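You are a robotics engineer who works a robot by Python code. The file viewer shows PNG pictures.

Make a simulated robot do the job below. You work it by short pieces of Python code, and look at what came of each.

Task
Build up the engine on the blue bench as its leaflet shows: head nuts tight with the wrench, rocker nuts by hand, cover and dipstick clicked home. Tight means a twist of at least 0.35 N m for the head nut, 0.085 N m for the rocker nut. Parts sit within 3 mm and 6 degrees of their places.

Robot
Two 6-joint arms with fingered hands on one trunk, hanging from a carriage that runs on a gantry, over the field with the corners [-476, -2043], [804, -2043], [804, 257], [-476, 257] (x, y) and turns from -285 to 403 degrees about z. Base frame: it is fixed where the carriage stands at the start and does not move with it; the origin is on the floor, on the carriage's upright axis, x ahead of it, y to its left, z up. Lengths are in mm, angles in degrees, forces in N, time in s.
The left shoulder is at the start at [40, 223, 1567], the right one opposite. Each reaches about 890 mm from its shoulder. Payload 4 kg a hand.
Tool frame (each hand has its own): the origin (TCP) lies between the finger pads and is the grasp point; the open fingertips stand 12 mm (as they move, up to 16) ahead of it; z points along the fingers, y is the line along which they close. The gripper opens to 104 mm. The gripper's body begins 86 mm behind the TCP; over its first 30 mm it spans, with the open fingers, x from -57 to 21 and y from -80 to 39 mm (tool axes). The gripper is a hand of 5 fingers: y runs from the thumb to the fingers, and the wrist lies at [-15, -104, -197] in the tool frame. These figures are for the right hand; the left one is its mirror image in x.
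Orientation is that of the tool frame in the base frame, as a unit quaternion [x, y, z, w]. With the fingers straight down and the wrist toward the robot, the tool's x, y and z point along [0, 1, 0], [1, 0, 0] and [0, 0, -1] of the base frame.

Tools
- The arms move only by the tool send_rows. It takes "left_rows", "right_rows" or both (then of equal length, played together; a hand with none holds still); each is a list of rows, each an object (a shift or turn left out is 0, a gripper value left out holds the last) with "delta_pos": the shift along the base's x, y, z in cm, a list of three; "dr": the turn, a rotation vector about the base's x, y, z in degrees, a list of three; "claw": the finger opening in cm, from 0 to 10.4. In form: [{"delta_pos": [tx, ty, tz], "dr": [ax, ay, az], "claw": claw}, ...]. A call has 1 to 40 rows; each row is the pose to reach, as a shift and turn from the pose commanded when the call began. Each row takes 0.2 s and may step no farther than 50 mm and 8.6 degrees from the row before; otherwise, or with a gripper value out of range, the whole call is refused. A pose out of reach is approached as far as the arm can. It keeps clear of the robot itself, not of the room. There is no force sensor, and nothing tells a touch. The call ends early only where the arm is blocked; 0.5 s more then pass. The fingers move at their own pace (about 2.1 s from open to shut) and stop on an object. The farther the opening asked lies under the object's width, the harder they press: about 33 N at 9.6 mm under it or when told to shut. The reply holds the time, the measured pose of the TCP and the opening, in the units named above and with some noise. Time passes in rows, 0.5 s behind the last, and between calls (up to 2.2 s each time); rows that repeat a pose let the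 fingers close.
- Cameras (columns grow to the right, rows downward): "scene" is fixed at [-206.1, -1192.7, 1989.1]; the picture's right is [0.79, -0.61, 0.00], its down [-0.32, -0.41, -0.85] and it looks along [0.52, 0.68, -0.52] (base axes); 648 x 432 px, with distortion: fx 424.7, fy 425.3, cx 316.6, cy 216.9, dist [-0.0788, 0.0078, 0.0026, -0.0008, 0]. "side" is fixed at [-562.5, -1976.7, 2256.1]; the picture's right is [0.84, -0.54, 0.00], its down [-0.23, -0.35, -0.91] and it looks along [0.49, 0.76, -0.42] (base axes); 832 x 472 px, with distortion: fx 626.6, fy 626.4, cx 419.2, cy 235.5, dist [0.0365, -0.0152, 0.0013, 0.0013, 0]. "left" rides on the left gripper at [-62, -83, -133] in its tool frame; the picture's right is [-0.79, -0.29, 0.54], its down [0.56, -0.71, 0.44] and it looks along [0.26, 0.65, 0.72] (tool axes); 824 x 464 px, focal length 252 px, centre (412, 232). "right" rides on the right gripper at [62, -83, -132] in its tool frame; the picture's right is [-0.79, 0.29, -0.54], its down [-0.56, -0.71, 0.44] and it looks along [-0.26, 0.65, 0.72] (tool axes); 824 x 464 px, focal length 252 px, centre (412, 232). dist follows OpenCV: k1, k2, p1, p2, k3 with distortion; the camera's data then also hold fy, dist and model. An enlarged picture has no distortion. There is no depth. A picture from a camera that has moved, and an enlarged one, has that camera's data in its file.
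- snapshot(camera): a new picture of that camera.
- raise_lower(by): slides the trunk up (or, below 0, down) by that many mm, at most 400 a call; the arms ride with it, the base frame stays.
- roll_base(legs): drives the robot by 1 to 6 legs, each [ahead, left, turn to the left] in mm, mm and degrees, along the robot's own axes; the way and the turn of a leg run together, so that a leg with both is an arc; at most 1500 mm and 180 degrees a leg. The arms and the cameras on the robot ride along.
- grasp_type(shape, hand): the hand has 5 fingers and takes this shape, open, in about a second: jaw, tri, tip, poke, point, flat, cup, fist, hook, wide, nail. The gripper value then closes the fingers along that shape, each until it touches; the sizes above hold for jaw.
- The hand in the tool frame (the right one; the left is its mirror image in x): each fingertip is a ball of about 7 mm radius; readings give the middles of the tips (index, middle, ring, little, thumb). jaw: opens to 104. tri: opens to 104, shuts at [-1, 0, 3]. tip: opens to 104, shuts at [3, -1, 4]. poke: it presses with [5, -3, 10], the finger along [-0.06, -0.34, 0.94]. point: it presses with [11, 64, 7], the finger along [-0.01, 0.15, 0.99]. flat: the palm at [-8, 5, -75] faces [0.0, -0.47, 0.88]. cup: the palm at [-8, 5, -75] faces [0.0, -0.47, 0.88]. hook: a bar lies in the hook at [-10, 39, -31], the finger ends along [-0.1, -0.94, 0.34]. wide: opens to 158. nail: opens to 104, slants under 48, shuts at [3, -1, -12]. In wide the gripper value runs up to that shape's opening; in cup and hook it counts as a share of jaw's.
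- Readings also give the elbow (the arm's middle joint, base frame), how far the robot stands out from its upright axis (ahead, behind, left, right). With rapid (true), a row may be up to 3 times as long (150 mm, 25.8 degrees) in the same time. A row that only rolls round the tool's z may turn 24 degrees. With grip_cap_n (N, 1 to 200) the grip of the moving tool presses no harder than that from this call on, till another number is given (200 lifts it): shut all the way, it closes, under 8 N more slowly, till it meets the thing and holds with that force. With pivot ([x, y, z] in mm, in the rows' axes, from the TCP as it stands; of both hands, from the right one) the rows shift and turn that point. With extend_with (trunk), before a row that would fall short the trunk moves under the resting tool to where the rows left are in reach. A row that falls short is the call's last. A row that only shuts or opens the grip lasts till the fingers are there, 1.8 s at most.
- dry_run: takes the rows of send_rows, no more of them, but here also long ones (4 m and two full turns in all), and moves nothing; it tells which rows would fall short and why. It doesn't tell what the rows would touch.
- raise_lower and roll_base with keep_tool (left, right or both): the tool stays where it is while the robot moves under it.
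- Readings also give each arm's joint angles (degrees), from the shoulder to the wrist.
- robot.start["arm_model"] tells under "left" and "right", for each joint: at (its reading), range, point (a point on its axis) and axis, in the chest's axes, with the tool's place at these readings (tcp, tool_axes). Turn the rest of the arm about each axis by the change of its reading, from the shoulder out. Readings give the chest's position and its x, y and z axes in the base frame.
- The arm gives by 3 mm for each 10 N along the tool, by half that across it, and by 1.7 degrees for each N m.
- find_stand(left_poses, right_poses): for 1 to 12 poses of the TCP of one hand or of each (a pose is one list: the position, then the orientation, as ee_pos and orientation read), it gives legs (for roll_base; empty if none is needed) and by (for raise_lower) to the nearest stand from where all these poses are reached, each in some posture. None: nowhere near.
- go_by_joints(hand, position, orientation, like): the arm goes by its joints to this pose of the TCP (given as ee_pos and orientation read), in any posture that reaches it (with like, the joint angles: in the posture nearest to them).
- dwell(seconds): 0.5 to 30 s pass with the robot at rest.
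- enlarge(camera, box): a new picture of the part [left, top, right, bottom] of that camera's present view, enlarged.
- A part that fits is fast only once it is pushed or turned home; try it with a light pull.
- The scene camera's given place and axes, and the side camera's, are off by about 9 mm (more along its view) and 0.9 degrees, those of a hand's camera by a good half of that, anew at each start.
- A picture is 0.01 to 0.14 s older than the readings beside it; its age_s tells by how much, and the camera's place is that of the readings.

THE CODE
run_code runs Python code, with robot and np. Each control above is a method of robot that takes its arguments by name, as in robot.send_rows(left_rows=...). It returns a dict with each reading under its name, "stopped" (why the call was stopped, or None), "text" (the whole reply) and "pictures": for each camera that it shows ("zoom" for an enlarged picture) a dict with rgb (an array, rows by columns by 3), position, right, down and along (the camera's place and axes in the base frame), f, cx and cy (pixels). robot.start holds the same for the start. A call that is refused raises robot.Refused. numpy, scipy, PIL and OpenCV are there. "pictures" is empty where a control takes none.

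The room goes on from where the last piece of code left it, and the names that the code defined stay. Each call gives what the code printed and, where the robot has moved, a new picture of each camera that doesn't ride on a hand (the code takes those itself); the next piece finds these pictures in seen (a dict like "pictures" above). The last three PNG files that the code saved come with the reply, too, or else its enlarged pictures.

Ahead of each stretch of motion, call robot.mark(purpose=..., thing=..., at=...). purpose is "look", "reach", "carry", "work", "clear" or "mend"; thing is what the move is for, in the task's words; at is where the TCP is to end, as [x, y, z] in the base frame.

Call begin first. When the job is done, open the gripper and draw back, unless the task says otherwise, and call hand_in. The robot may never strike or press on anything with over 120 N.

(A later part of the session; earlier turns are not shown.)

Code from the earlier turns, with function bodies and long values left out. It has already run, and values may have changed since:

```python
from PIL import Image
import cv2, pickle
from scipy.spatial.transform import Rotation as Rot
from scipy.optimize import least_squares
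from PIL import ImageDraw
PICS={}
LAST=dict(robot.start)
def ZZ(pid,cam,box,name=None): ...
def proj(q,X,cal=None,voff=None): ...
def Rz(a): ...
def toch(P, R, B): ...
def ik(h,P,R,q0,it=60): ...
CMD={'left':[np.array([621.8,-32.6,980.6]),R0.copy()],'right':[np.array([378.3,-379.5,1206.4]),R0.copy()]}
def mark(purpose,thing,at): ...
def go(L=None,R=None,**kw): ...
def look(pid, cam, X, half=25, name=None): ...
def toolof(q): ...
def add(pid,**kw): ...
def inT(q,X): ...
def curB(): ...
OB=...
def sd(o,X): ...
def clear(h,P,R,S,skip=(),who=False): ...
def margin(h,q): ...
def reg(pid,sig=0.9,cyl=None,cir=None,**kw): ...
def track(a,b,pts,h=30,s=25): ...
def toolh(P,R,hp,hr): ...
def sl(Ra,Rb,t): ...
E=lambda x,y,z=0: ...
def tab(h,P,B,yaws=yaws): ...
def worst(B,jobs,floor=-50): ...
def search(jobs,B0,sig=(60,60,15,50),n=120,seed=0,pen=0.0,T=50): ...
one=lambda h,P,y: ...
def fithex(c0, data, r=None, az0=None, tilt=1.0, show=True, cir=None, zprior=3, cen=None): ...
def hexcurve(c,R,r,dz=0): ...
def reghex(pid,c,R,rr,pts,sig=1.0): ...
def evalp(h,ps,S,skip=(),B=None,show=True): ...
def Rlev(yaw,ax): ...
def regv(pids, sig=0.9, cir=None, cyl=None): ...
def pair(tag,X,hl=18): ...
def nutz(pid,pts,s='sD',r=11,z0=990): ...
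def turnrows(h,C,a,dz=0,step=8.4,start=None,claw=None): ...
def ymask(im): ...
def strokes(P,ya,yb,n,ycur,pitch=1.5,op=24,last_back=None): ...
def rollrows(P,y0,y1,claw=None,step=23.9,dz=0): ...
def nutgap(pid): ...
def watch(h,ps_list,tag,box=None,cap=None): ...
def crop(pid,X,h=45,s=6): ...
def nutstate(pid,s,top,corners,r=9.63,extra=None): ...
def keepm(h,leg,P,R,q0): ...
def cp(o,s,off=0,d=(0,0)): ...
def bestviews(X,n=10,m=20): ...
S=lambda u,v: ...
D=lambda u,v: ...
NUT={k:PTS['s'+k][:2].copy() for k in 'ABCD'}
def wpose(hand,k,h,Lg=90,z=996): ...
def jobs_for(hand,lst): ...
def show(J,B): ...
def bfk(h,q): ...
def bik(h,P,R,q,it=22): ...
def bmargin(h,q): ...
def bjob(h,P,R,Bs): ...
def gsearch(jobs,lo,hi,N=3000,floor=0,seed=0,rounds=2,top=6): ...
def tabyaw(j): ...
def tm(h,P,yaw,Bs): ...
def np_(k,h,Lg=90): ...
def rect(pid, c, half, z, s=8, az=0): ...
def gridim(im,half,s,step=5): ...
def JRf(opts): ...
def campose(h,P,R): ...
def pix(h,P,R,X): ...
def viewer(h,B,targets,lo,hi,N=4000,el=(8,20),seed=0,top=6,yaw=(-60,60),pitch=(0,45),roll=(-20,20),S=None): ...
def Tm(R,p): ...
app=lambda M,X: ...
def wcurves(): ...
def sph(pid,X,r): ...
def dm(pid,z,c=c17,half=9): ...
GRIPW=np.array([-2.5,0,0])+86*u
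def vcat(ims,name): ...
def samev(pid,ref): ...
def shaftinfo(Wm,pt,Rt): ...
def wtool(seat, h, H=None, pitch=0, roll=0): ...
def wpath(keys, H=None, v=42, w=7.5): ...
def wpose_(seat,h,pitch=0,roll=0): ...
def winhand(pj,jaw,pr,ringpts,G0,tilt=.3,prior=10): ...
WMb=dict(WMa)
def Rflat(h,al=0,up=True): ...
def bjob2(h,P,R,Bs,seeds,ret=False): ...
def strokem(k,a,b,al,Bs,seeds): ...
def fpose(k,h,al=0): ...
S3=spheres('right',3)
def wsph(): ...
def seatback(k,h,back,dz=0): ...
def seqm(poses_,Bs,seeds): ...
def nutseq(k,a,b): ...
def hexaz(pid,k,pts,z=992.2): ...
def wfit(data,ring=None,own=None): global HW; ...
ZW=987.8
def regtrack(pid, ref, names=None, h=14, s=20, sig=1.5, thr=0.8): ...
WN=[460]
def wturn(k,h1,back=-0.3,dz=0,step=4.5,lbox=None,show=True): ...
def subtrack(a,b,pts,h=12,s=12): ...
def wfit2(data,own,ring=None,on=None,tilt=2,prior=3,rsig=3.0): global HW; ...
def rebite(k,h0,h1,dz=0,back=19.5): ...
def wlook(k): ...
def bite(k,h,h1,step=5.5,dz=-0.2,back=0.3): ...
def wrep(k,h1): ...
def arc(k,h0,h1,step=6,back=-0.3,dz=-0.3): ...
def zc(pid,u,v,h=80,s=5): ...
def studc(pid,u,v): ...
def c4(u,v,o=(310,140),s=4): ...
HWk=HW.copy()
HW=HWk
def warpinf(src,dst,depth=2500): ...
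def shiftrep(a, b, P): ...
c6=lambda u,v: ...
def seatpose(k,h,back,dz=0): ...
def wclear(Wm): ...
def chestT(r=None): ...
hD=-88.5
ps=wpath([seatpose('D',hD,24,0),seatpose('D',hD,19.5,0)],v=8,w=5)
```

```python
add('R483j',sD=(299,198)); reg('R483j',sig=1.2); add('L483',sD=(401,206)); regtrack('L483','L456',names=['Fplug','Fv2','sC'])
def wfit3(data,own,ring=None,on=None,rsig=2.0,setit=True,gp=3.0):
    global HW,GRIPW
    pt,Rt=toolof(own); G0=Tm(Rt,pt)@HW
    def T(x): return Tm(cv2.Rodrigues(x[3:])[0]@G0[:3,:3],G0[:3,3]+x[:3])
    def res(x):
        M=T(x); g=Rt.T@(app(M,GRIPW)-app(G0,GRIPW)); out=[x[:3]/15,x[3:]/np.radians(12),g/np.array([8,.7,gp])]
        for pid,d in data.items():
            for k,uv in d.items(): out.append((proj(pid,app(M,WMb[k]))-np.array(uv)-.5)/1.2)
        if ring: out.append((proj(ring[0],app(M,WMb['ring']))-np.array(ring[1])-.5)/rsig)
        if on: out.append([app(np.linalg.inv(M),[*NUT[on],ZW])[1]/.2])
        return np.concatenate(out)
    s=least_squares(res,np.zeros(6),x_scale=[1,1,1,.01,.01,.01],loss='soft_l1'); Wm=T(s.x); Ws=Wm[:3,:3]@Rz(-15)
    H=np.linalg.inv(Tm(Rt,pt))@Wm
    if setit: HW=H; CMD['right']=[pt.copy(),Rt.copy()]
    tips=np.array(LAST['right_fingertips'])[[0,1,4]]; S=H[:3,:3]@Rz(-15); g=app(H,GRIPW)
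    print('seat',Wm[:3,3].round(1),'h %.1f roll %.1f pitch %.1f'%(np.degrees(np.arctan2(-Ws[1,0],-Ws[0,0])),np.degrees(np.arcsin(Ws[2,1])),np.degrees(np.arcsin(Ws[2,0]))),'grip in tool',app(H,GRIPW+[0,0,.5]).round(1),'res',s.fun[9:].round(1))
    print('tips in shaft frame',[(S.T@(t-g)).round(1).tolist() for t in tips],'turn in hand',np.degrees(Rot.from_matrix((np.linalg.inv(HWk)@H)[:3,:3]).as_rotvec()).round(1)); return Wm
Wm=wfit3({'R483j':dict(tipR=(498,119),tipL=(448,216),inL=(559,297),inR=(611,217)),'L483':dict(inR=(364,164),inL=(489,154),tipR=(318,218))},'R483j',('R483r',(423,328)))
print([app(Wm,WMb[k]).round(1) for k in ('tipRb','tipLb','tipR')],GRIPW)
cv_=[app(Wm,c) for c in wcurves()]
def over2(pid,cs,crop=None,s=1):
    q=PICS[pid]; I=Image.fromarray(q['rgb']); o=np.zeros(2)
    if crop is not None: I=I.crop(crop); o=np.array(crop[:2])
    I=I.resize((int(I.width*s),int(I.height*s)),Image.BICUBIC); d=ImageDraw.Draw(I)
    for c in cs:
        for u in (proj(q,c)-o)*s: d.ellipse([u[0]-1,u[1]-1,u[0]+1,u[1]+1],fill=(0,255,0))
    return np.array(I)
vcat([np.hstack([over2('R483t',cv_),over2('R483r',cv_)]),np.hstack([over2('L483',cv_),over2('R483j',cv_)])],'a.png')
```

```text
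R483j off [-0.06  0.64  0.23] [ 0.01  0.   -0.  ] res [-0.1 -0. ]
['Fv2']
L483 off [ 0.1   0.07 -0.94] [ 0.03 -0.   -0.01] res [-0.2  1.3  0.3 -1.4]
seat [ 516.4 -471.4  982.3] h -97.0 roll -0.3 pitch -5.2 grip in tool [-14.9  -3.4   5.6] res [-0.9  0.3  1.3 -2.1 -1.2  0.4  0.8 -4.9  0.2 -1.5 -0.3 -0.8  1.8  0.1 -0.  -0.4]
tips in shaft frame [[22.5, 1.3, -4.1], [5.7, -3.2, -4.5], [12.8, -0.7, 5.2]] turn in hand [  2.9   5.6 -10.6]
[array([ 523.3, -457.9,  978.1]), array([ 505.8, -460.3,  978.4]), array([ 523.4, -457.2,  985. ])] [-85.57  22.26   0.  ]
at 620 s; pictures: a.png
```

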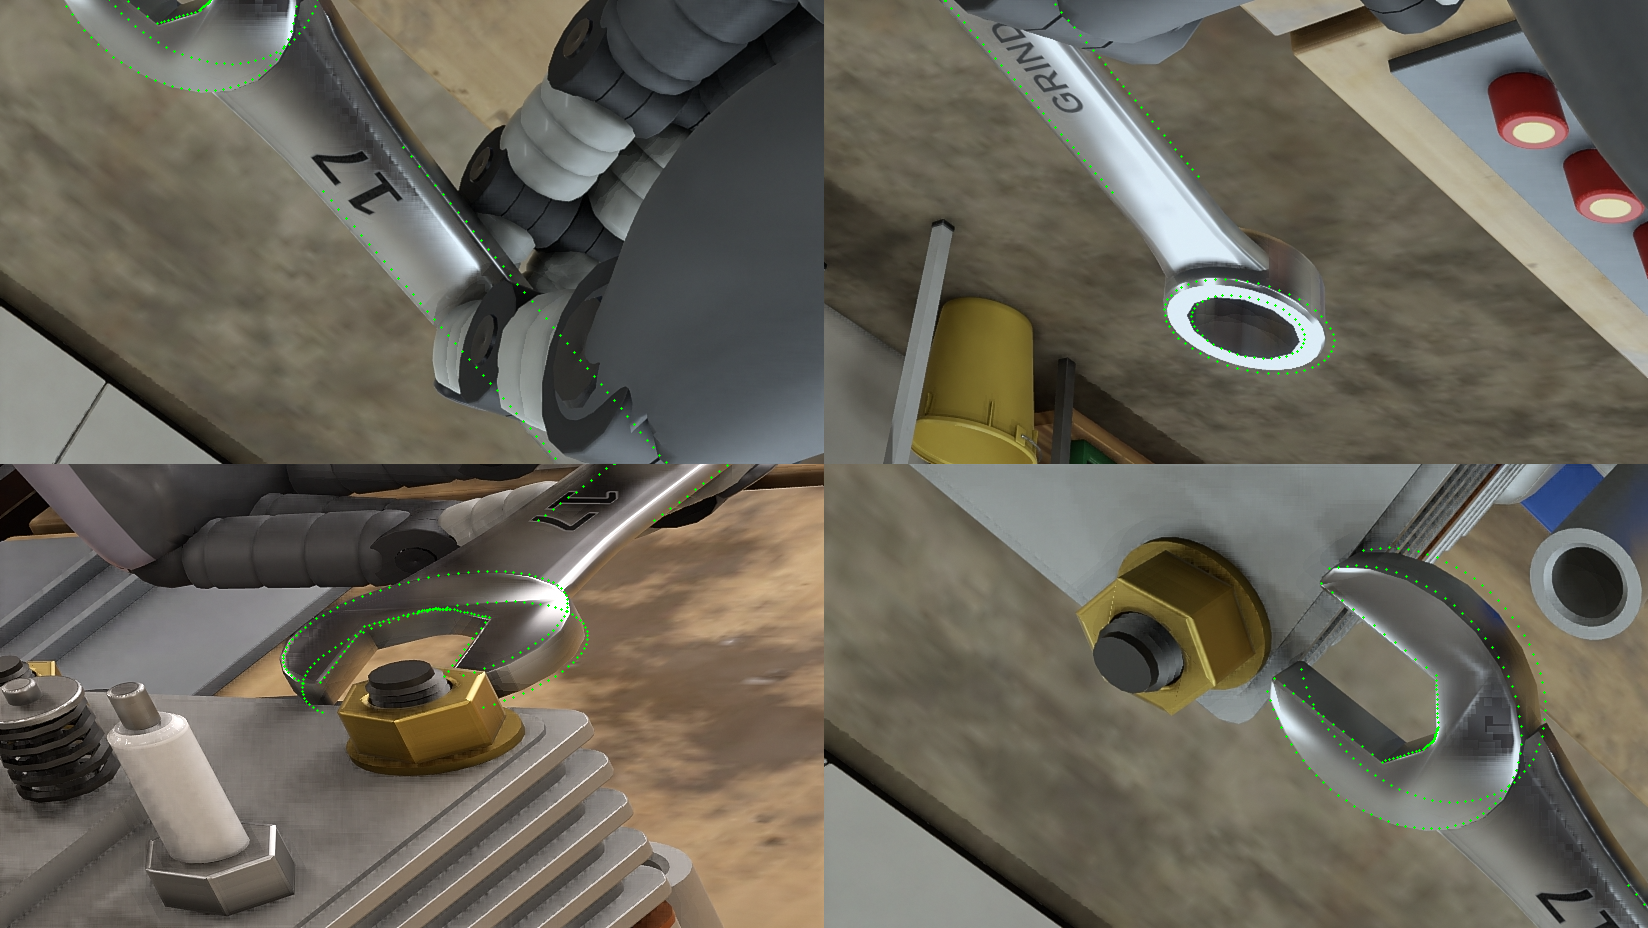

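```python
W0=Wm.copy(); W1=W0.copy(); W1[:3,3]+=[0.5,-5,1.5]
W2=wpose_([515,-477,987],-94,pitch=-2.5); W3=seatpose('D',hD,28,1.5)
ps=[]
for K in (W1,W2,wpose_([512,-475,989],-91,pitch=-.8),W3):
    M=K@np.linalg.inv(HW); ps.append((M[:3,3],M[:3,:3],None))
evalp('right',ps,S3)
mark('mend','wrench jaws in front of head nut D',ps[-1][0]); go(None,ps); i=wlook('D')
```

```text
[ 511. -548.  991.] 21 m 15 step 1 (np.float64(52.8), 'engine') [-11.  23.   0.  79.  57. -96.  43.]
[ 513. -549.  991.] 35 m 15 step 4 (np.float64(49.1), 'engine') [-11.  23.   0.  78.  57. -96.  39.]
[ 514. -547.  991.] 43 m 15 step 3 (np.float64(42.7), 'engine') [-10.  23.   0.  78.  55. -96.  36.]
[ 514. -545.  990.] 48 m 14 step 2 (np.float64(36.6), 'engine') [ -9.  22.   0.  77.  54. -97.  33.]
min margin 13.6 max step 4 min clear 36.6
right t 621.1 pos [ 514.1 -543.7  990.7] yaw 47.4 err [-0.05  1.19  0.83] [-0.28  0.07 -0.03] gap 0.0 q [-8, 22, 0, 77, 54, -98, 34]
pics 484
at 621 s; pictures: scene, side, a.png
```

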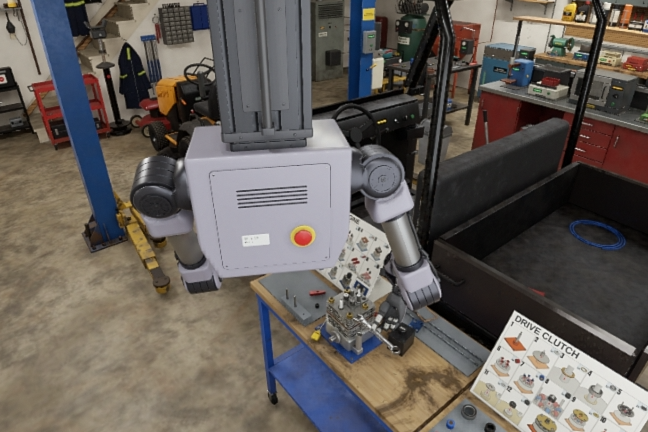

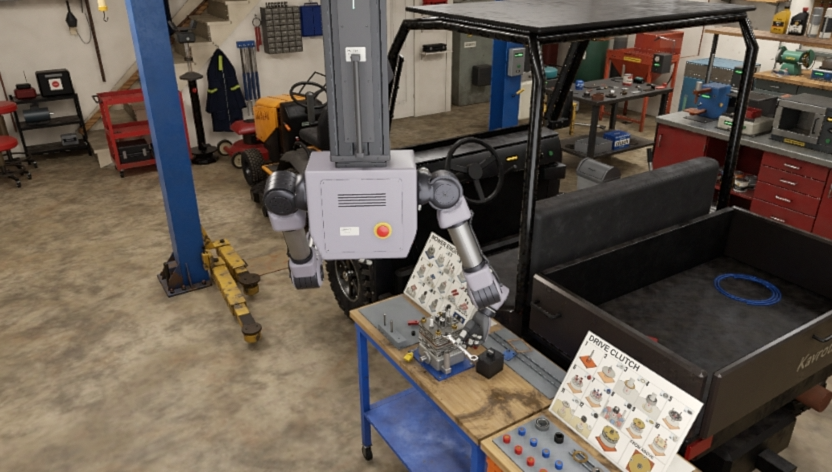

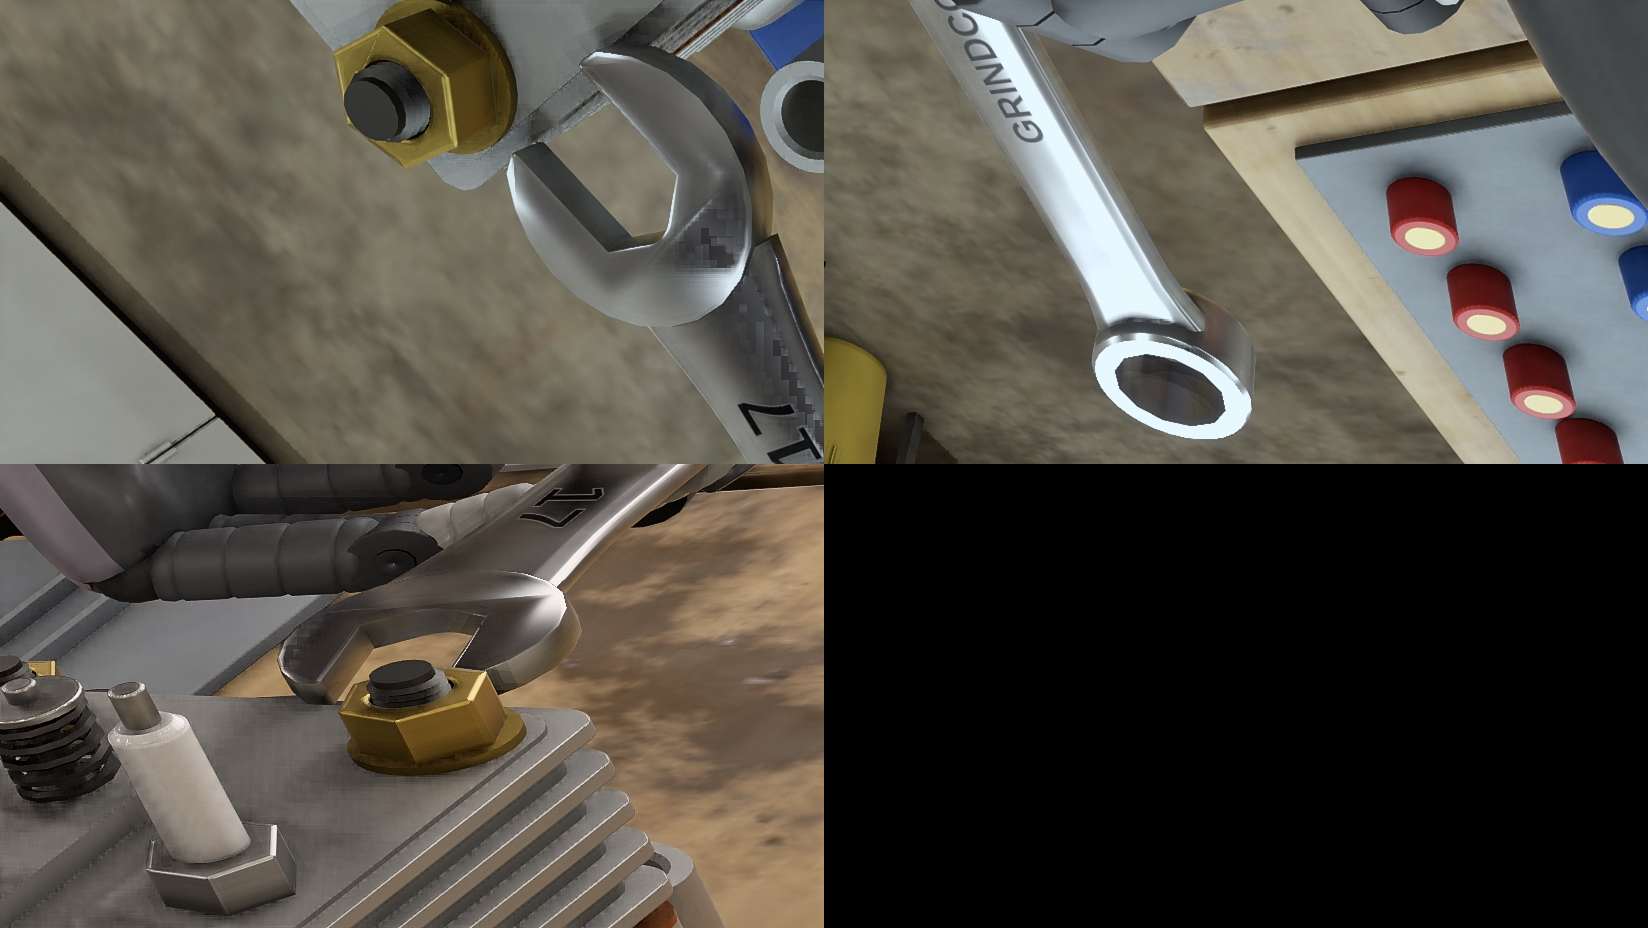

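```python
p0,R0_=CMD['right']
ps=[(p0+np.array(d),R0_,None) for d in ([-.6,-6,0],[-1.2,-11,1],[-1.6,-14,3])]
mark('mend','wrench jaws off the edge of the head',ps[-1][0]); go(None,ps)
def wlook2(k):
    WN[0]+=1; i=WN[0]; ZZ('R%dj'%i,'right',[245,120,395,230]); ZZ('R%dr'%i,'right',[420,330,570,440]); ZZ('R%dt'%i,'right',[320,205,470,315]); look('L%d'%i,'left',(*NUT[k],992),half=20)
    vcat([np.hstack([PICS['R%dj'%i]['rgb'],PICS['R%dr'%i]['rgb']]),np.hstack([PICS['R%dt'%i]['rgb'],PICS['L%d'%i]['rgb']])],'a.png'); print('pics',i,np.array(LAST['right_fingertips'])[[0,1,4]].tolist(),LAST['chest position'],LAST['robot x, y, heading']); return i
wlook2('D')
```

```text
right t 622.0 pos [ 513.4 -548.5  994.1] yaw 48.2 err [ 0.85 10.39  1.23] [ 0.57 -0.18 -0.6 ] gap 0.0 q [-10, 23, 0, 79, 55, -97, 34]
pics 485 [[6.4, 5.0, 3.4], [-9.7, 3.4, 2.3], [1.1, -5.7, 2.0]] [164.8, -561.6, 1618.3] [165.2, -558.7, 60.4]
at 622 s; pictures: scene, side, a.png
```

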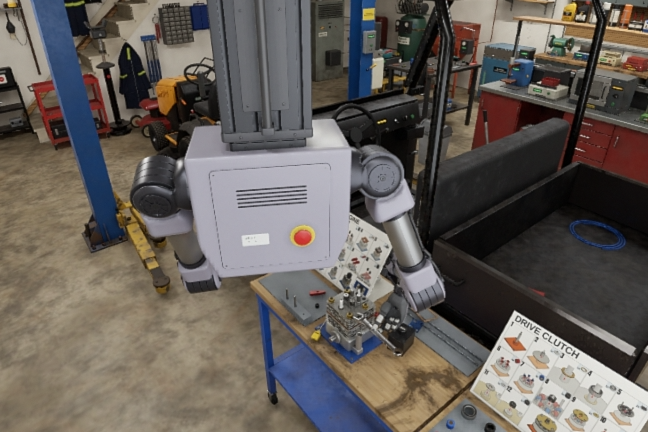

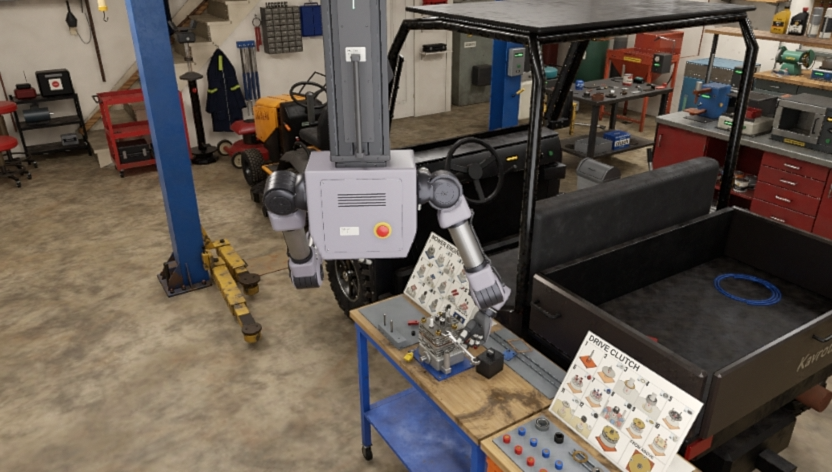

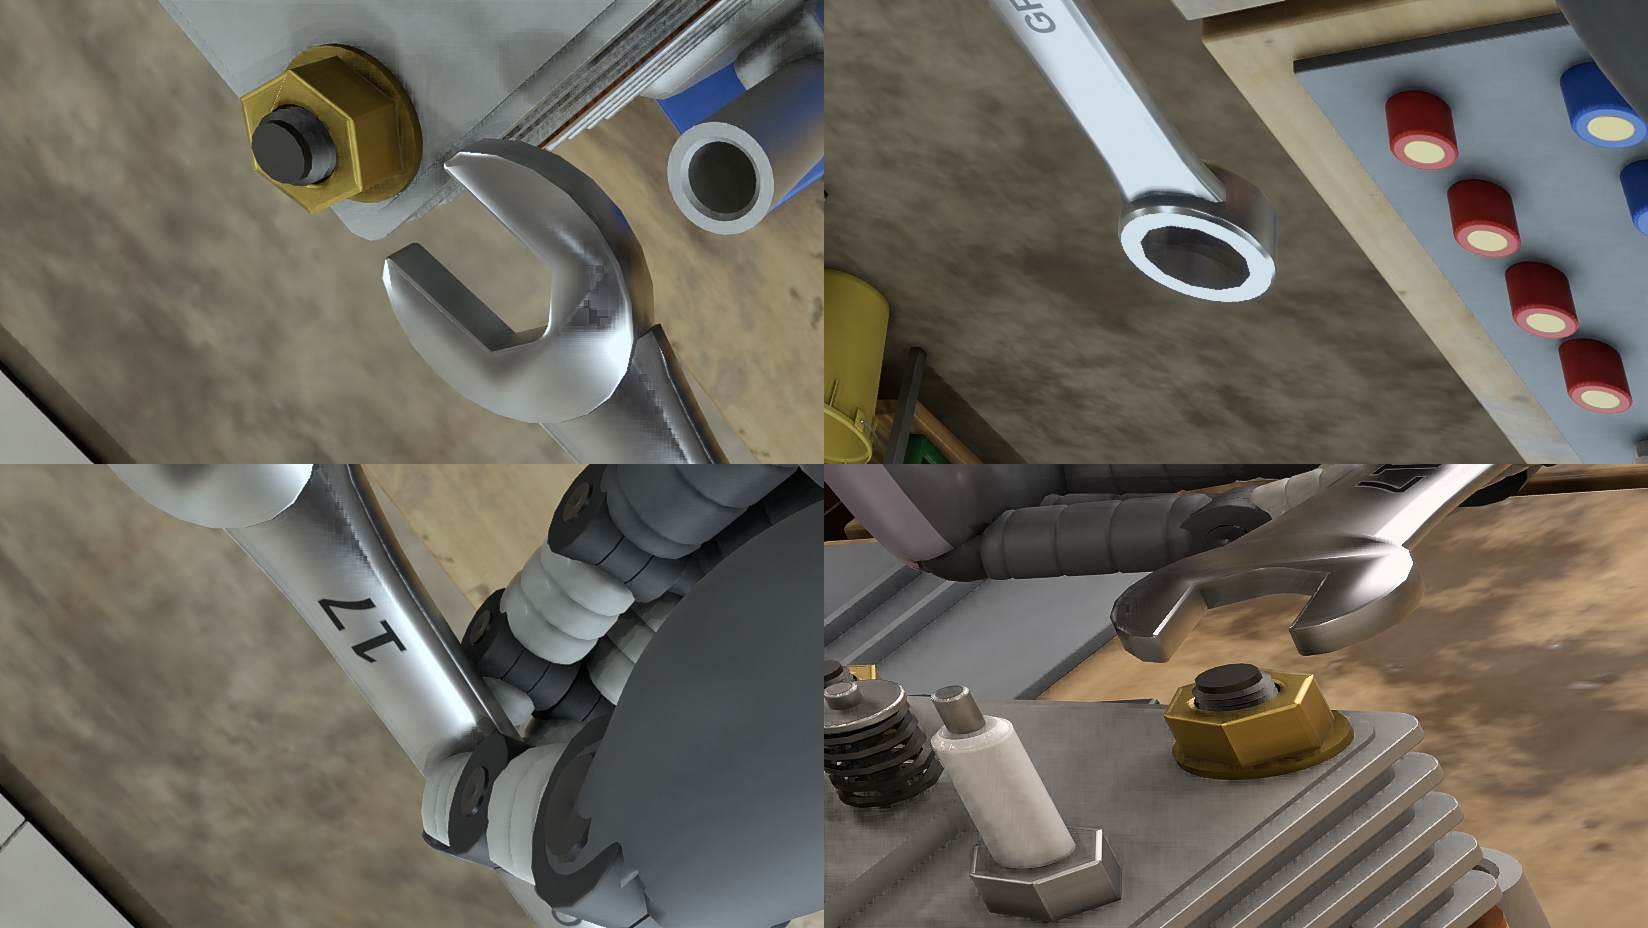

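```python
add('R485j',sD=(278,150)); reg('R485j',sig=1.2); add('L485',sD=(404,213)); regtrack('L485','L456',names=['Fplug','Fv2','sC'])
hexaz('R485j','D',[(241,97),(287,69),(352,116),(362,191),(311,214)])
Wm=wfit3({'R485j':dict(tipR=(444,165),tipL=(385,263),inL=(491,351),inR=(552,266)),'L485':dict(inR=(377,121),inL=(502,109),tipR=(331,172),tipL=(469,164))},'R485j',('R485r',(373,256)))
cv_=[app(Wm,c) for c in wcurves()]
vcat([np.hstack([over2('R485t',cv_),over2('R485r',cv_)]),np.hstack([over2('L485',cv_),over2('R485j',cv_)])],'a.png')
print(HW.round(2))
for h in range(-80,-190,-10):
    p,R=fpose('D',h); q,e=ik('right',*toch(p,R,curB()),np.array(LAST['right_joint angles']))
    print(h,'m %.0f'%(margin('right',q) if e<.3 else -99),clear('right',p,R,S3,(),who=True),q.round(0))
```

```text
R485j off [ 0.31  0.15 -0.24] [ 0. -0. -0.] res [ 0. -0.]
['Fv2']
L485 off [ 0.76 -0.52 -0.33] [-0.01  0.    0.01] res [-0.6 -0.6  0.8  0.7]
D az 47.5 top 991.89 dxy [-0.11 -0.29] rms 1.5
seat [ 513.9 -475.1  991.3] h -93.2 roll -1.0 pitch -0.9 grip in tool [-12.9  -3.5   6.8] res [-0.3  0.7  1.5 -5.2 -1.5 -0.9  0.2  1.3 -3.   0.6  2.9 -0.5  2.8  0.7 -2.1 -1.5  0.3 -0.1]
tips in shaft frame [[20.9, 1.4, -3.7], [5.7, -4.3, -4.7], [13.9, 0.0, 6.0]] turn in hand [  2.4   7.4 -14.6]
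[[  0.98   0.05   0.17  70.15]
 [  0.18  -0.2   -0.96  16.78]
 [ -0.01   0.98  -0.21 -15.76]
 [  0.     0.     0.     1.  ]]
-80 m 8 (np.float64(-7.0), 'engine') [   0.   16.    0.   68.   42. -103.   21.]
-90 m 12 (np.float64(7.5), 'engine') [ -5.  18.   0.  74.  50. -99.  31.]
-100 m 18 (np.float64(20.8), 'engine') [-11.  21.   0.  80.  57. -93.  39.]
-110 m 26 (np.float64(32.6), 'engine') [-17.  22.   0.  85.  62. -85.  47.]
-120 m 33 (np.float64(32.4), 'engine') [-22.  22.   0.  89.  65. -77.  55.]
-130 m 33 (np.float64(30.2), 'engine') [-27.  22.   0.  93.  67. -69.  62.]
-140 m 31 (np.float64(28.9), 'engine') [-31.  20.   0.  96.  66. -61.  69.]
-150 m 27 (np.float64(27.7), 'engine') [-35.  17.   0.  99.  63. -53.  76.]
-160 m 25 (np.float64(27.2), 'engine') [-37.  12.   0. 101.  58. -47.  83.]
-170 m 20 (np.float64(27.8), 'engine') [-39.   7.   0. 102.  52. -40.  91.]
-180 m 14 (np.float64(29.2), 'engine') [-40.   1.   0. 102.  44. -34.  99.]
at 622 s; pictures: a.png
```

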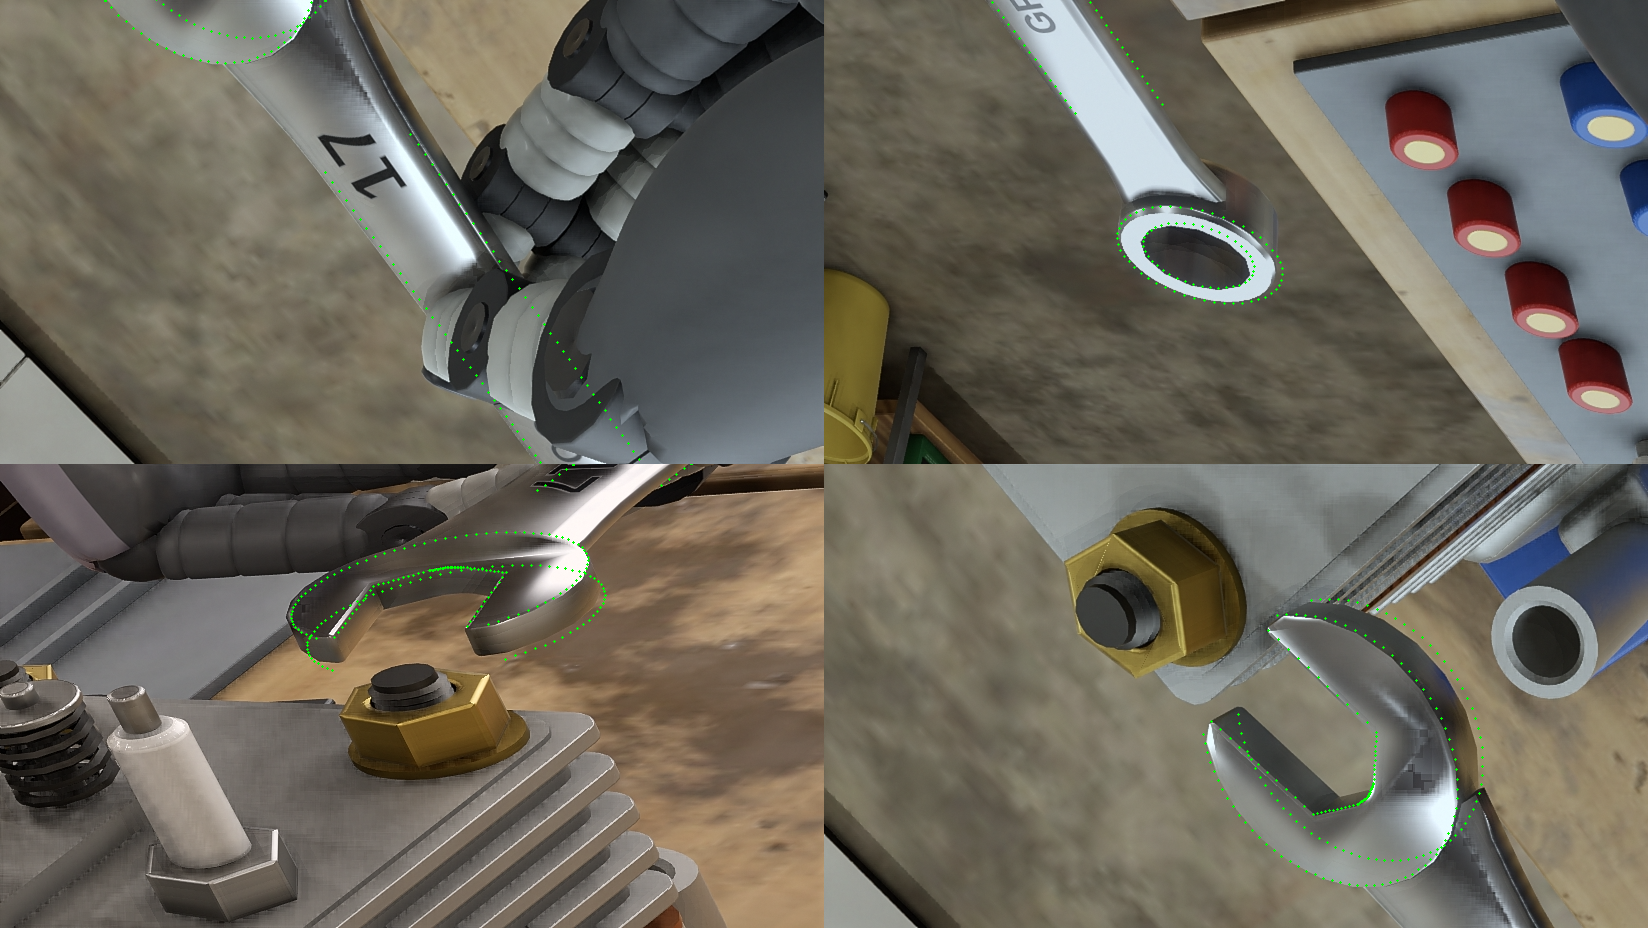

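```python
print(OB); print(np.array(S3).round(0) if not isinstance(S3,tuple) else [np.array(x).round(0) for x in S3])
```

```text
{'bench': ('b', (640, -350, 799.0), (235, 450, 26), 0), 'engine': ('b', (549, -398, 903), (64, 64, 77.4), 0), 'crank': ('c', (455, -397, 855), (490, -397, 855), 20), 'tube': ('c', (515, -483, 830), (515, -483, 912), 10), 'sA': ('c', (502, -349.8, 930), (502, -349.8, 991), 5), 'sB': ('c', (573.6, -349.8, 930), (573.6, -349.8, 991), 5), 'sC': ('c', (573.7, -445.2, 930), (573.7, -445.2, 991), 5), 'sD': ('c', (502, -445.2, 930), (502, -445.2, 991), 5), 'holder': ('b', (467.3, -174, 836), (19.7, 77.5, 11.3), 0), 'P1': ('c', (467.4, -118.6, 840), (467.4, -118.6, 895), 4), 'P2': ('c', (467.3, -173.5, 840), (467.3, -173.5, 895), 4), 'cover': ('b', (661, -547, 863), (42, 34, 45), 12), 'leaflet': ('l', (686, -324, 90, 823, 1090)), 'leaflet2': ('l', (695, -1300, -822, 823, 1086)), 'truck': ('b', (1480, -1000, 760), (487, 610, 285), 0), 'handle': ('c', (955, -430, 950), (950, -560, 955), 12), 'post': ('c', (990, -350, 800), (990, -350, 2000), 25), 'block': ('b', (np.float64(565.0136758416897), np.float64(-398.0029743785203), np.float64(983.4)), (38, 29, 3), 0), 'v1': ('c', (np.float64(539.9136758416897), np.float64(-381.0029743785203), np.float64(985.4)), (np.float64(539.9136758416897), np.float64(-381.0029743785203), np.float64(1005.4)), 9.5), 'pd1': ('c', (np.float64(567.6136758416898), np.float64(-381.0029743785203), np.float64(985.4)), (np.float64(567.6136758416898), np.float64(-381.0029743785203), np.float64(1014.4)), 7), 'rs1': ('c', (np.float64(567.6136758416898), np.float64(-381.0029743785203), np.float64(1010.4)), (np.float64(567.6136758416898), np.float64(-381.0029743785203), np.float64(1040.4)), 4), 'v2': ('c', (np.float64(539.9136758416897),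 np.float64(-415.0029743785203), np.float64(985.4)), (np.float64(539.9136758416897), np.float64(-415.0029743785203), np.float64(1005.4)), 9.5), 'pd2': ('c', (np.float64(567.6136758416898), np.float64(-415.0029743785203), np.float64(985.4)), (np.float64(567.6136758416898), np.float64(-415.0029743785203), np.float64(1014.4)), 7), 'rs2': ('c', (np.float64(567.6136758416898), np.float64(-415.0029743785203), np.float64(1010.4)), (np.float64(567.6136758416898), np.float64(-415.0029743785203), np.float64(1040.4)), 4), 'plug': ('c', (np.float64(504.01367584168975), np.float64(-398.0029743785203), np.float64(985.4)), (np.float64(504.01367584168975), np.float64(-398.0029743785203), np.float64(1020.4)), 6), 'plughex': ('c', (np.float64(504.01367584168975), np.float64(-398.0029743785203), np.float64(978.4)), (np.float64(504.01367584168975), np.float64(-398.0029743785203), np.float64(979.4)), 11), 'K1': ('c', (571, -141, 831), (622, -170, 831), 9), 'B1': ('c', (544, -212, 828), (544, -212, 835), 7), 'B2': ('c', (596, -231, 828), (596, -231, 835), 7), 'nD': ('c', (np.float64(501.01367584168975), np.float64(-446.0029743785203), np.float64(980.4)), (np.float64(501.01367584168975), np.float64(-446.0029743785203), np.float64(985.4)), 10.5), 'nC': ('c', (np.float64(573.0136758416897), np.float64(-446.0029743785203), np.float64(980.4)), (np.float64(573.0136758416897), np.float64(-446.0029743785203), np.float64(985.4)), 10.5), 'nA': ('c', (np.float64(501.01367584168975), np.float64(-350.0029743785203), np.float64(980.4)), (np.float64(501.01367584168975), np.float64(-350.0029743785203), np.float64(985.4)), 10.5)}
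[[   0.   -9.    4.    8.]
 [   0.  -15.   -6.    8.]
 [   0.  -21.  -15.    9.]
 [   0.  -25.  -26.   10.]
 [   0.  -29.  -38.   10.]
 [   0.  -34.  -49.   11.]
 [   0.  -31.  -62.   15.]
 [   0.  -28.  -76.   19.]
 [ -15.  -10. -108.   32.]
 [ -15.  -55. -137.   38.]
 [ -15. -104. -197.   58.]
 [  62.  -83. -133.   22.]
 [ -45.   20.  -90.   14.]
 [ -15.   26.  -86.   14.]
 [ -45.  -25. -108.   18.]
 [   8.    9.    4.    8.]
 [   9.   22.   -8.    8.]
 [  10.   28.  -21.    8.]
 [  10.   35.  -34.    8.]
 [  11.   33.  -45.    9.]
 [  11.   32.  -57.   10.]
 [  11.   30.  -68.   11.]
 [  11.   29.  -80.   12.]
 [  -9.    9.    4.    8.]
 [ -10.   22.   -8.    8.]
 [ -11.   28.  -21.    8.]
 [ -12.   35.  -34.    8.]
 [ -12.   33.  -45.    9.]
 [ -12.   32.  -57.   10.]
 [ -12.   30.  -68.   11.]
 [ -13.   29.  -80.   12.]
 [ -27.   -8.  -60.    8.]
 [ -27.   -6.  -48.    8.]
 [ -27.   -4.  -37.    8.]
 [ -28.   10.  -36.    8.]
 [ -29.   24.  -35.    8.]
 [ -29.   25.  -46.    9.]
 [ -29.   26.  -57.   10.]
 [ -29.   26.  -69.   10.]
 [ -30.   27.  -80.   11.]
 [ -44.   -8.  -68.    8.]
 [ -44.   -6.  -56.    8.]
 [ -44.   -4.  -45.    8.]
 [ -46.    8.  -44.    8.]
 [ -47.   20.  -43.    8.]
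 [ -48.   23.  -56.    9.]
 [ -48.   25.  -70.   10.]
 [ -48.   27.  -84.   11.]]
at 622 s; pictures: none, as the robot has not moved
```

```python
def near(p,R,S=None,n=3):
    S=S3 if S is None else S; X=p+S[:,:3]@R.T; o=[]
    for k,ob in OB.items():
        d=sd(ob,X)-S[:,3]; j=d.argmin(); o.append((round(float(d[j]),1),k,S[j,:3].round(0).tolist(),X[j].round(0).tolist()))
    return sorted(o)[:n]
for h,b in ((-87.5,19.5),(-87.5,0),(-95,0),(-147.5,19.5),(-147.5,0)):
    print(h,b,near(*wtool(seatback('D',h,b),h)))
print(near(*CMD['right']))
```

```text
-87.5 19.5 [(22.5, 'engine', [11.0, 29.0, -80.0], [589.0, -497.0, 979.0]), (30.4, 'nC', [11.0, 29.0, -80.0], [589.0, -497.0, 979.0]), (36.4, 'sC', [11.0, 29.0, -80.0], [589.0, -497.0, 979.0])]
-87.5 0 [(3.9, 'engine', [11.0, 29.0, -80.0], [583.0, -478.0, 979.0]), (10.9, 'nC', [11.0, 29.0, -80.0], [583.0, -478.0, 979.0]), (16.9, 'sC', [11.0, 29.0, -80.0], [583.0, -478.0, 979.0])]
-95 0 [(14.3, 'engine', [11.0, 29.0, -80.0], [578.0, -488.0, 979.0]), (20.1, 'nC', [11.0, 29.0, -80.0], [578.0, -488.0, 979.0]), (26.3, 'sC', [11.0, 29.0, -80.0], [578.0, -488.0, 979.0])]
-147.5 19.5 [(46.9, 'engine', [10.0, 28.0, -21.0], [457.0, -509.0, 967.0]), (59.3, 'tube', [10.0, 35.0, -34.0], [468.0, -517.0, 964.0]), (59.7, 'nD', [10.0, 28.0, -21.0], [457.0, -509.0, 967.0])]
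-147.5 0 [(28.1, 'engine', [10.0, 28.0, -21.0], [470.0, -495.0, 967.0]), (40.8, 'nD', [10.0, 28.0, -21.0], [470.0, -495.0, 967.0]), (46.0, 'sD', [10.0, 28.0, -21.0], [470.0, -495.0, 967.0])]
[(41.4, 'engine', [11.0, 29.0, -80.0], [592.0, -515.0, 985.0]), (49.3, 'nC', [11.0, 29.0, -80.0], [592.0, -515.0, 985.0]), (55.4, 'sC', [11.0, 29.0, -80.0], [592.0, -515.0, 985.0])]
at 622 s; pictures: none, as the robot has not moved
```

```python
hD=-88
ps=wpath([seatpose('D',hD,26,1.5),seatpose('D',hD,20.5,0.8)],v=8,w=5); print(len(ps),[wclear(Tm(R,p)@HW)[0] for p,R,_ in ps])
mark('reach','head nut D with the wrench',ps[-1][0]); go(None,ps); i=wlook2('D')
```

```text
2 [(np.float64(7.7), 'D'), (np.float64(3.9), 'D')]
right t 623.0 pos [ 513.6 -539.9  990.3] yaw 59.0 err [ 0.22 -0.93  0.97] [ 0.05 -0.04  0.4 ] gap 0.0 q [-6, 20, 0, 74, 51, -100, 28]
pics 486 [[6.2, 4.1, 3.9], [-9.9, 4.7, 3.7], [-2.5, -5.1, 1.6]] [164.7, -561.6, 1618.3] [165.2, -558.8, 60.4]
at 623 s; pictures: scene, side, a.png
```

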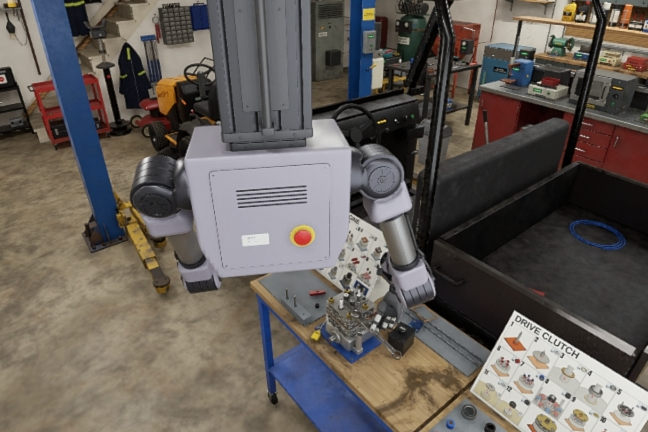

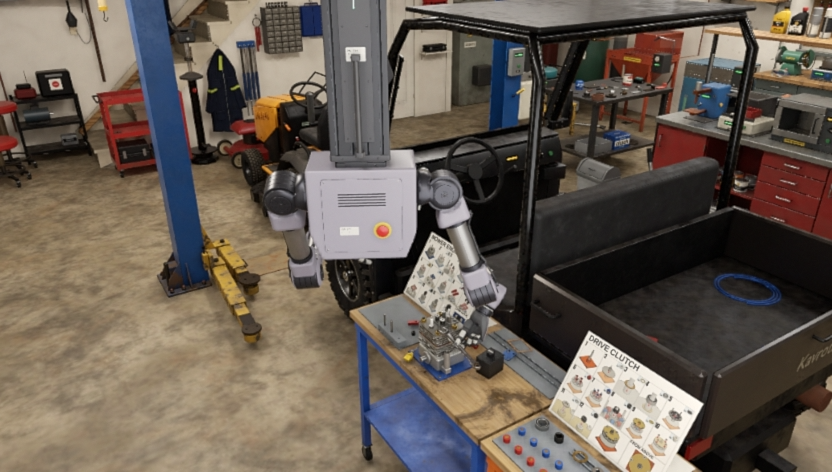

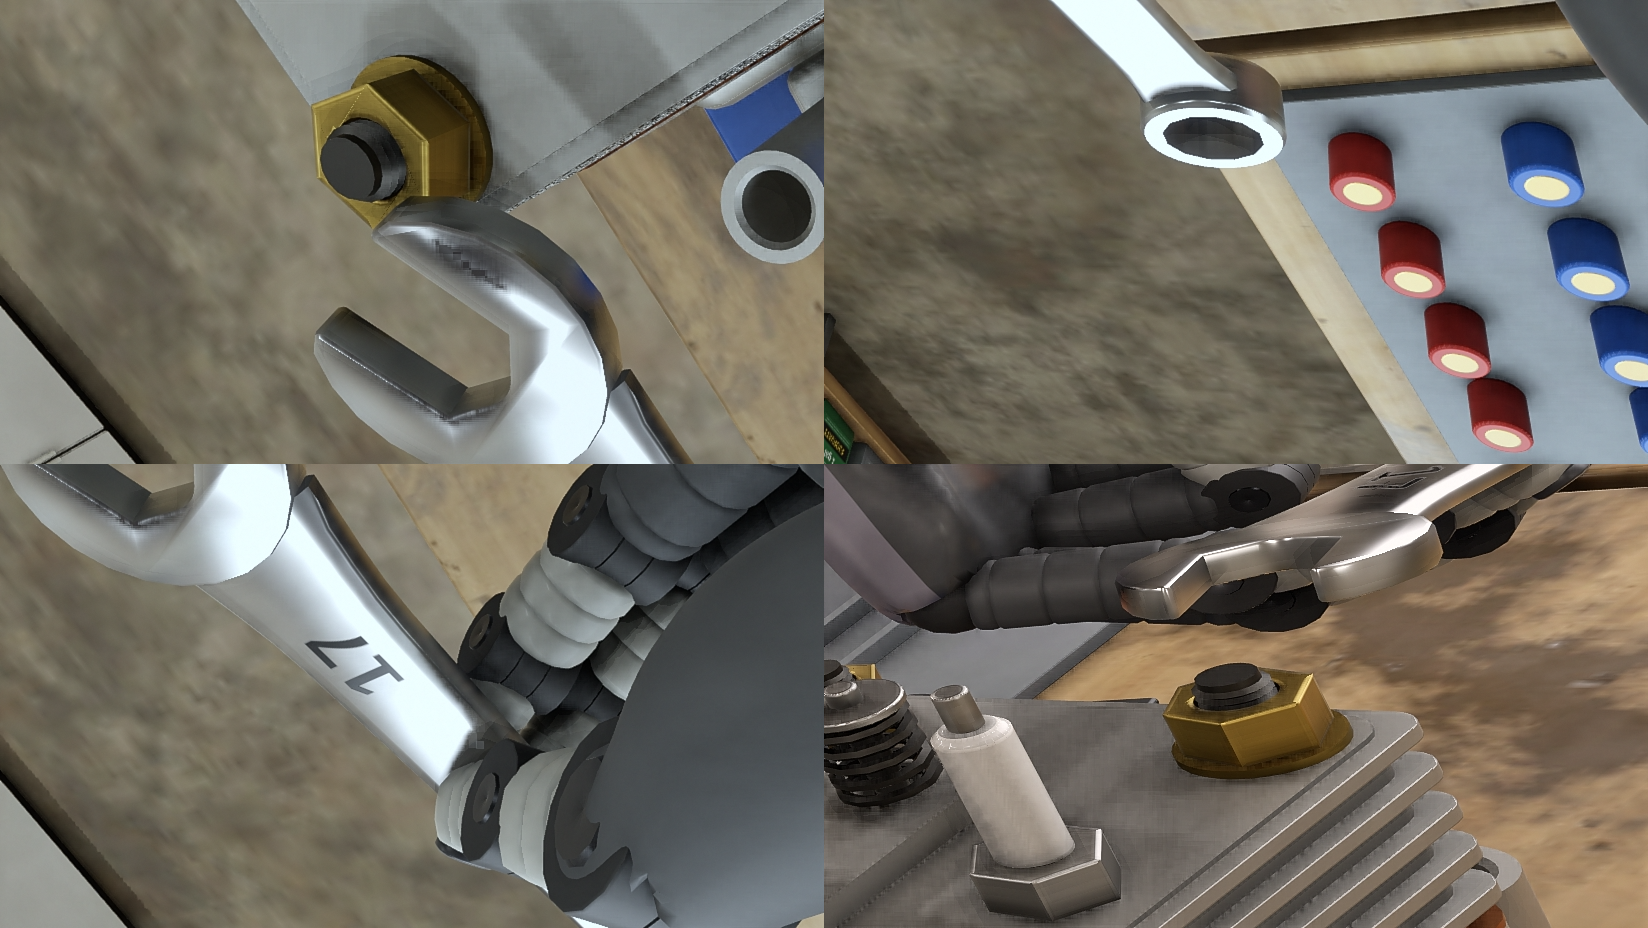

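```python
add('R486j',sD=(347,165)); reg('R486j',sig=1.2); add('L486',sD=(404,213)); regtrack('L486','L456',names=['Fplug','Fv2','sC'])
Wm=wfit3({'R486j':dict(tipR=(375,235),tipL=(316,333),inL=(447,420),inR=(511,334)),'L486':dict(inR=(380,91),tipR=(341,126),tipL=(492,111))},'R486j',('R486r',(390,137)))
cv_=[app(Wm,c) for c in wcurves()]
look('L486g','left',CMD['right'][0],half=25)
vcat([np.hstack([over2('R486t',cv_),over2('L486g',cv_)]),np.hstack([over2('L486',cv_),over2('R486j',cv_)])],'a.png')
print(HW.round(2))
```

```text
R486j off [ 0.04 -0.66 -0.13] [-0.01 -0.    0.  ] res [0. 0.]
[]
L486 off [0.31 0.02 0.3 ] [-0.   -0.01  0.  ] res [-0. -0.]
seat [ 505.8 -469.8 1003.4] h -86.9 roll 2.5 pitch 11.6 grip in tool [-14.5  -0.4   7.7] res [-1.   2.7  3.4  0.1  1.  -3.7 -1.1 -2.3  0.1  1.4  5.2 -1.5 -2.6 -5.8 -0.5  1. ]
tips in shaft frame [[21.0, 1.4, -3.8], [5.7, -3.5, -3.8], [13.1, -1.4, 6.0]] turn in hand [  0.5  -4.3 -13.7]
[[  1.     0.03  -0.03  70.44]
 [ -0.03  -0.2   -0.98   2.27]
 [ -0.03   0.98  -0.19 -16.8 ]
 [  0.     0.     0.     1.  ]]
at 623 s; pictures: a.png
```

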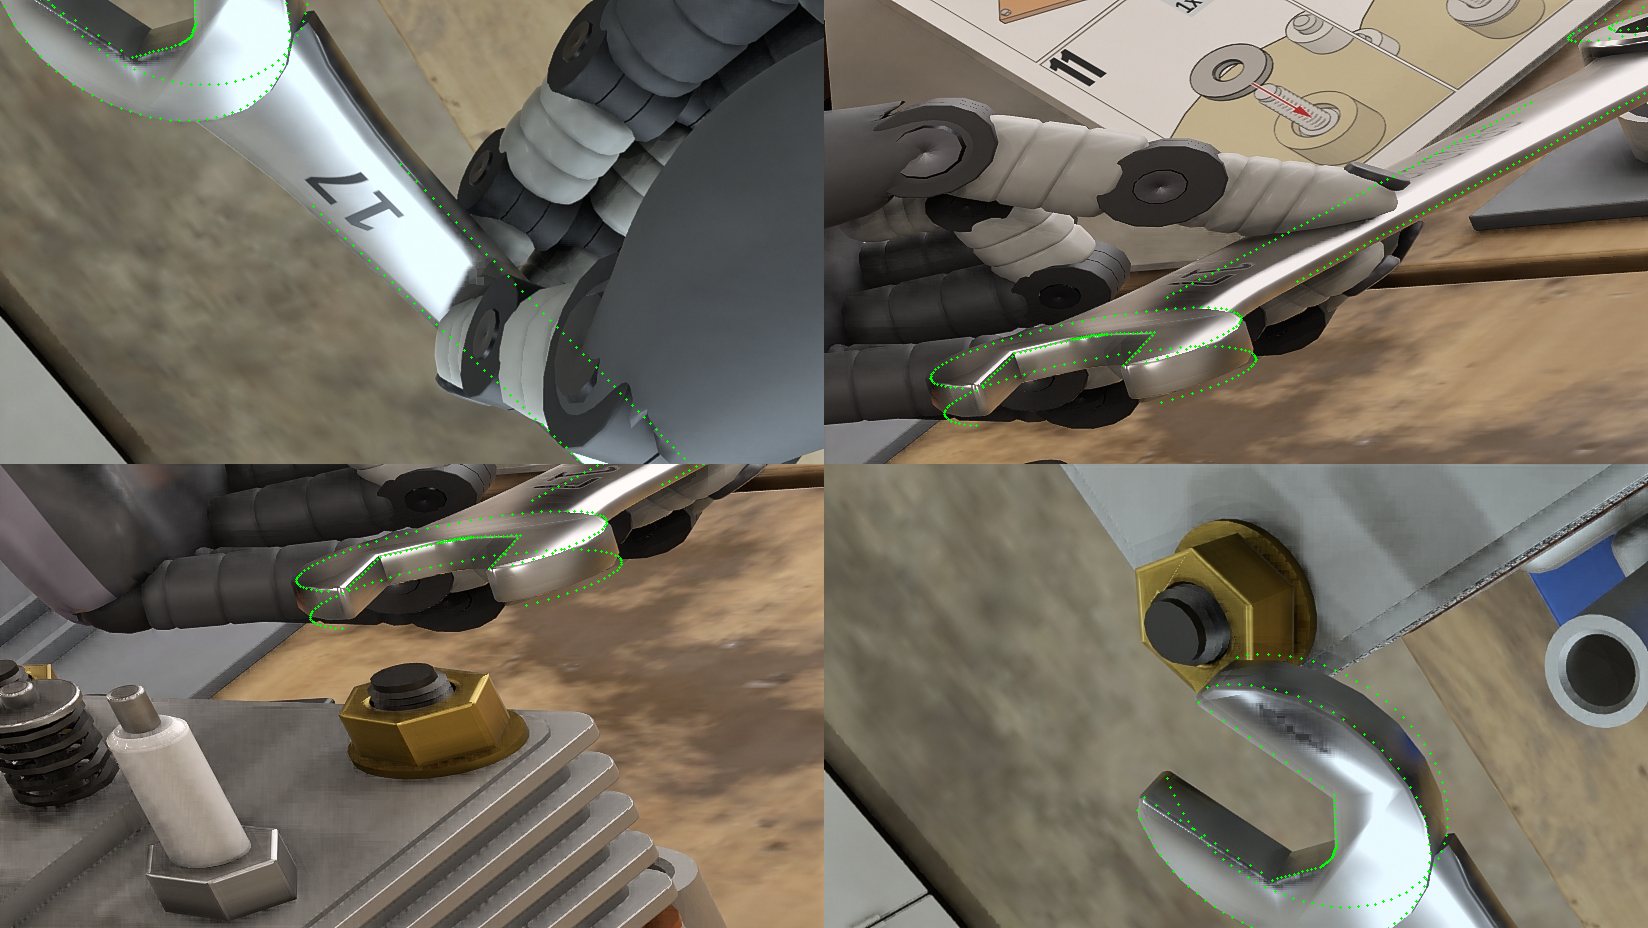

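```python
ps=wpath([seatpose('D',hD,22,8)@Tm(Rot.from_rotvec(Rz(-15)@np.array([0,-np.radians(5.5),0])).as_matrix(),[0,0,0]),seatpose('D',hD,21,1.0)],v=8,w=5); print(len(ps),[(wclear(Tm(R,p)@HW)[0],(Tm(R,p)@HW)[:3,3].round(0)) for p,R,_ in ps])
go(None,ps); i=wlook2('D')
```

```text
3 [((np.float64(4.1), 'D'), array([ 507., -468.,  999.])), ((np.float64(4.3), 'D'), array([ 508., -466.,  994.])), ((np.float64(4.1), 'D'), array([ 507., -466.,  989.]))]
right t 624.1 pos [ 514.1 -538.2  990.5] yaw 9.1 err [ 0.46 -0.15  0.51] [-0.06 -0.07 -0.04] gap 0.0 q [-4, 17, 0, 73, 41, -105, 36]
pics 487 [[6.2, 4.1, 3.9], [-10.2, 5.4, 3.3], [-0.9, -4.2, 1.9]] [164.8, -561.7, 1618.3] [165.2, -558.8, 60.4]
at 624 s; pictures: scene, side, a.png
```

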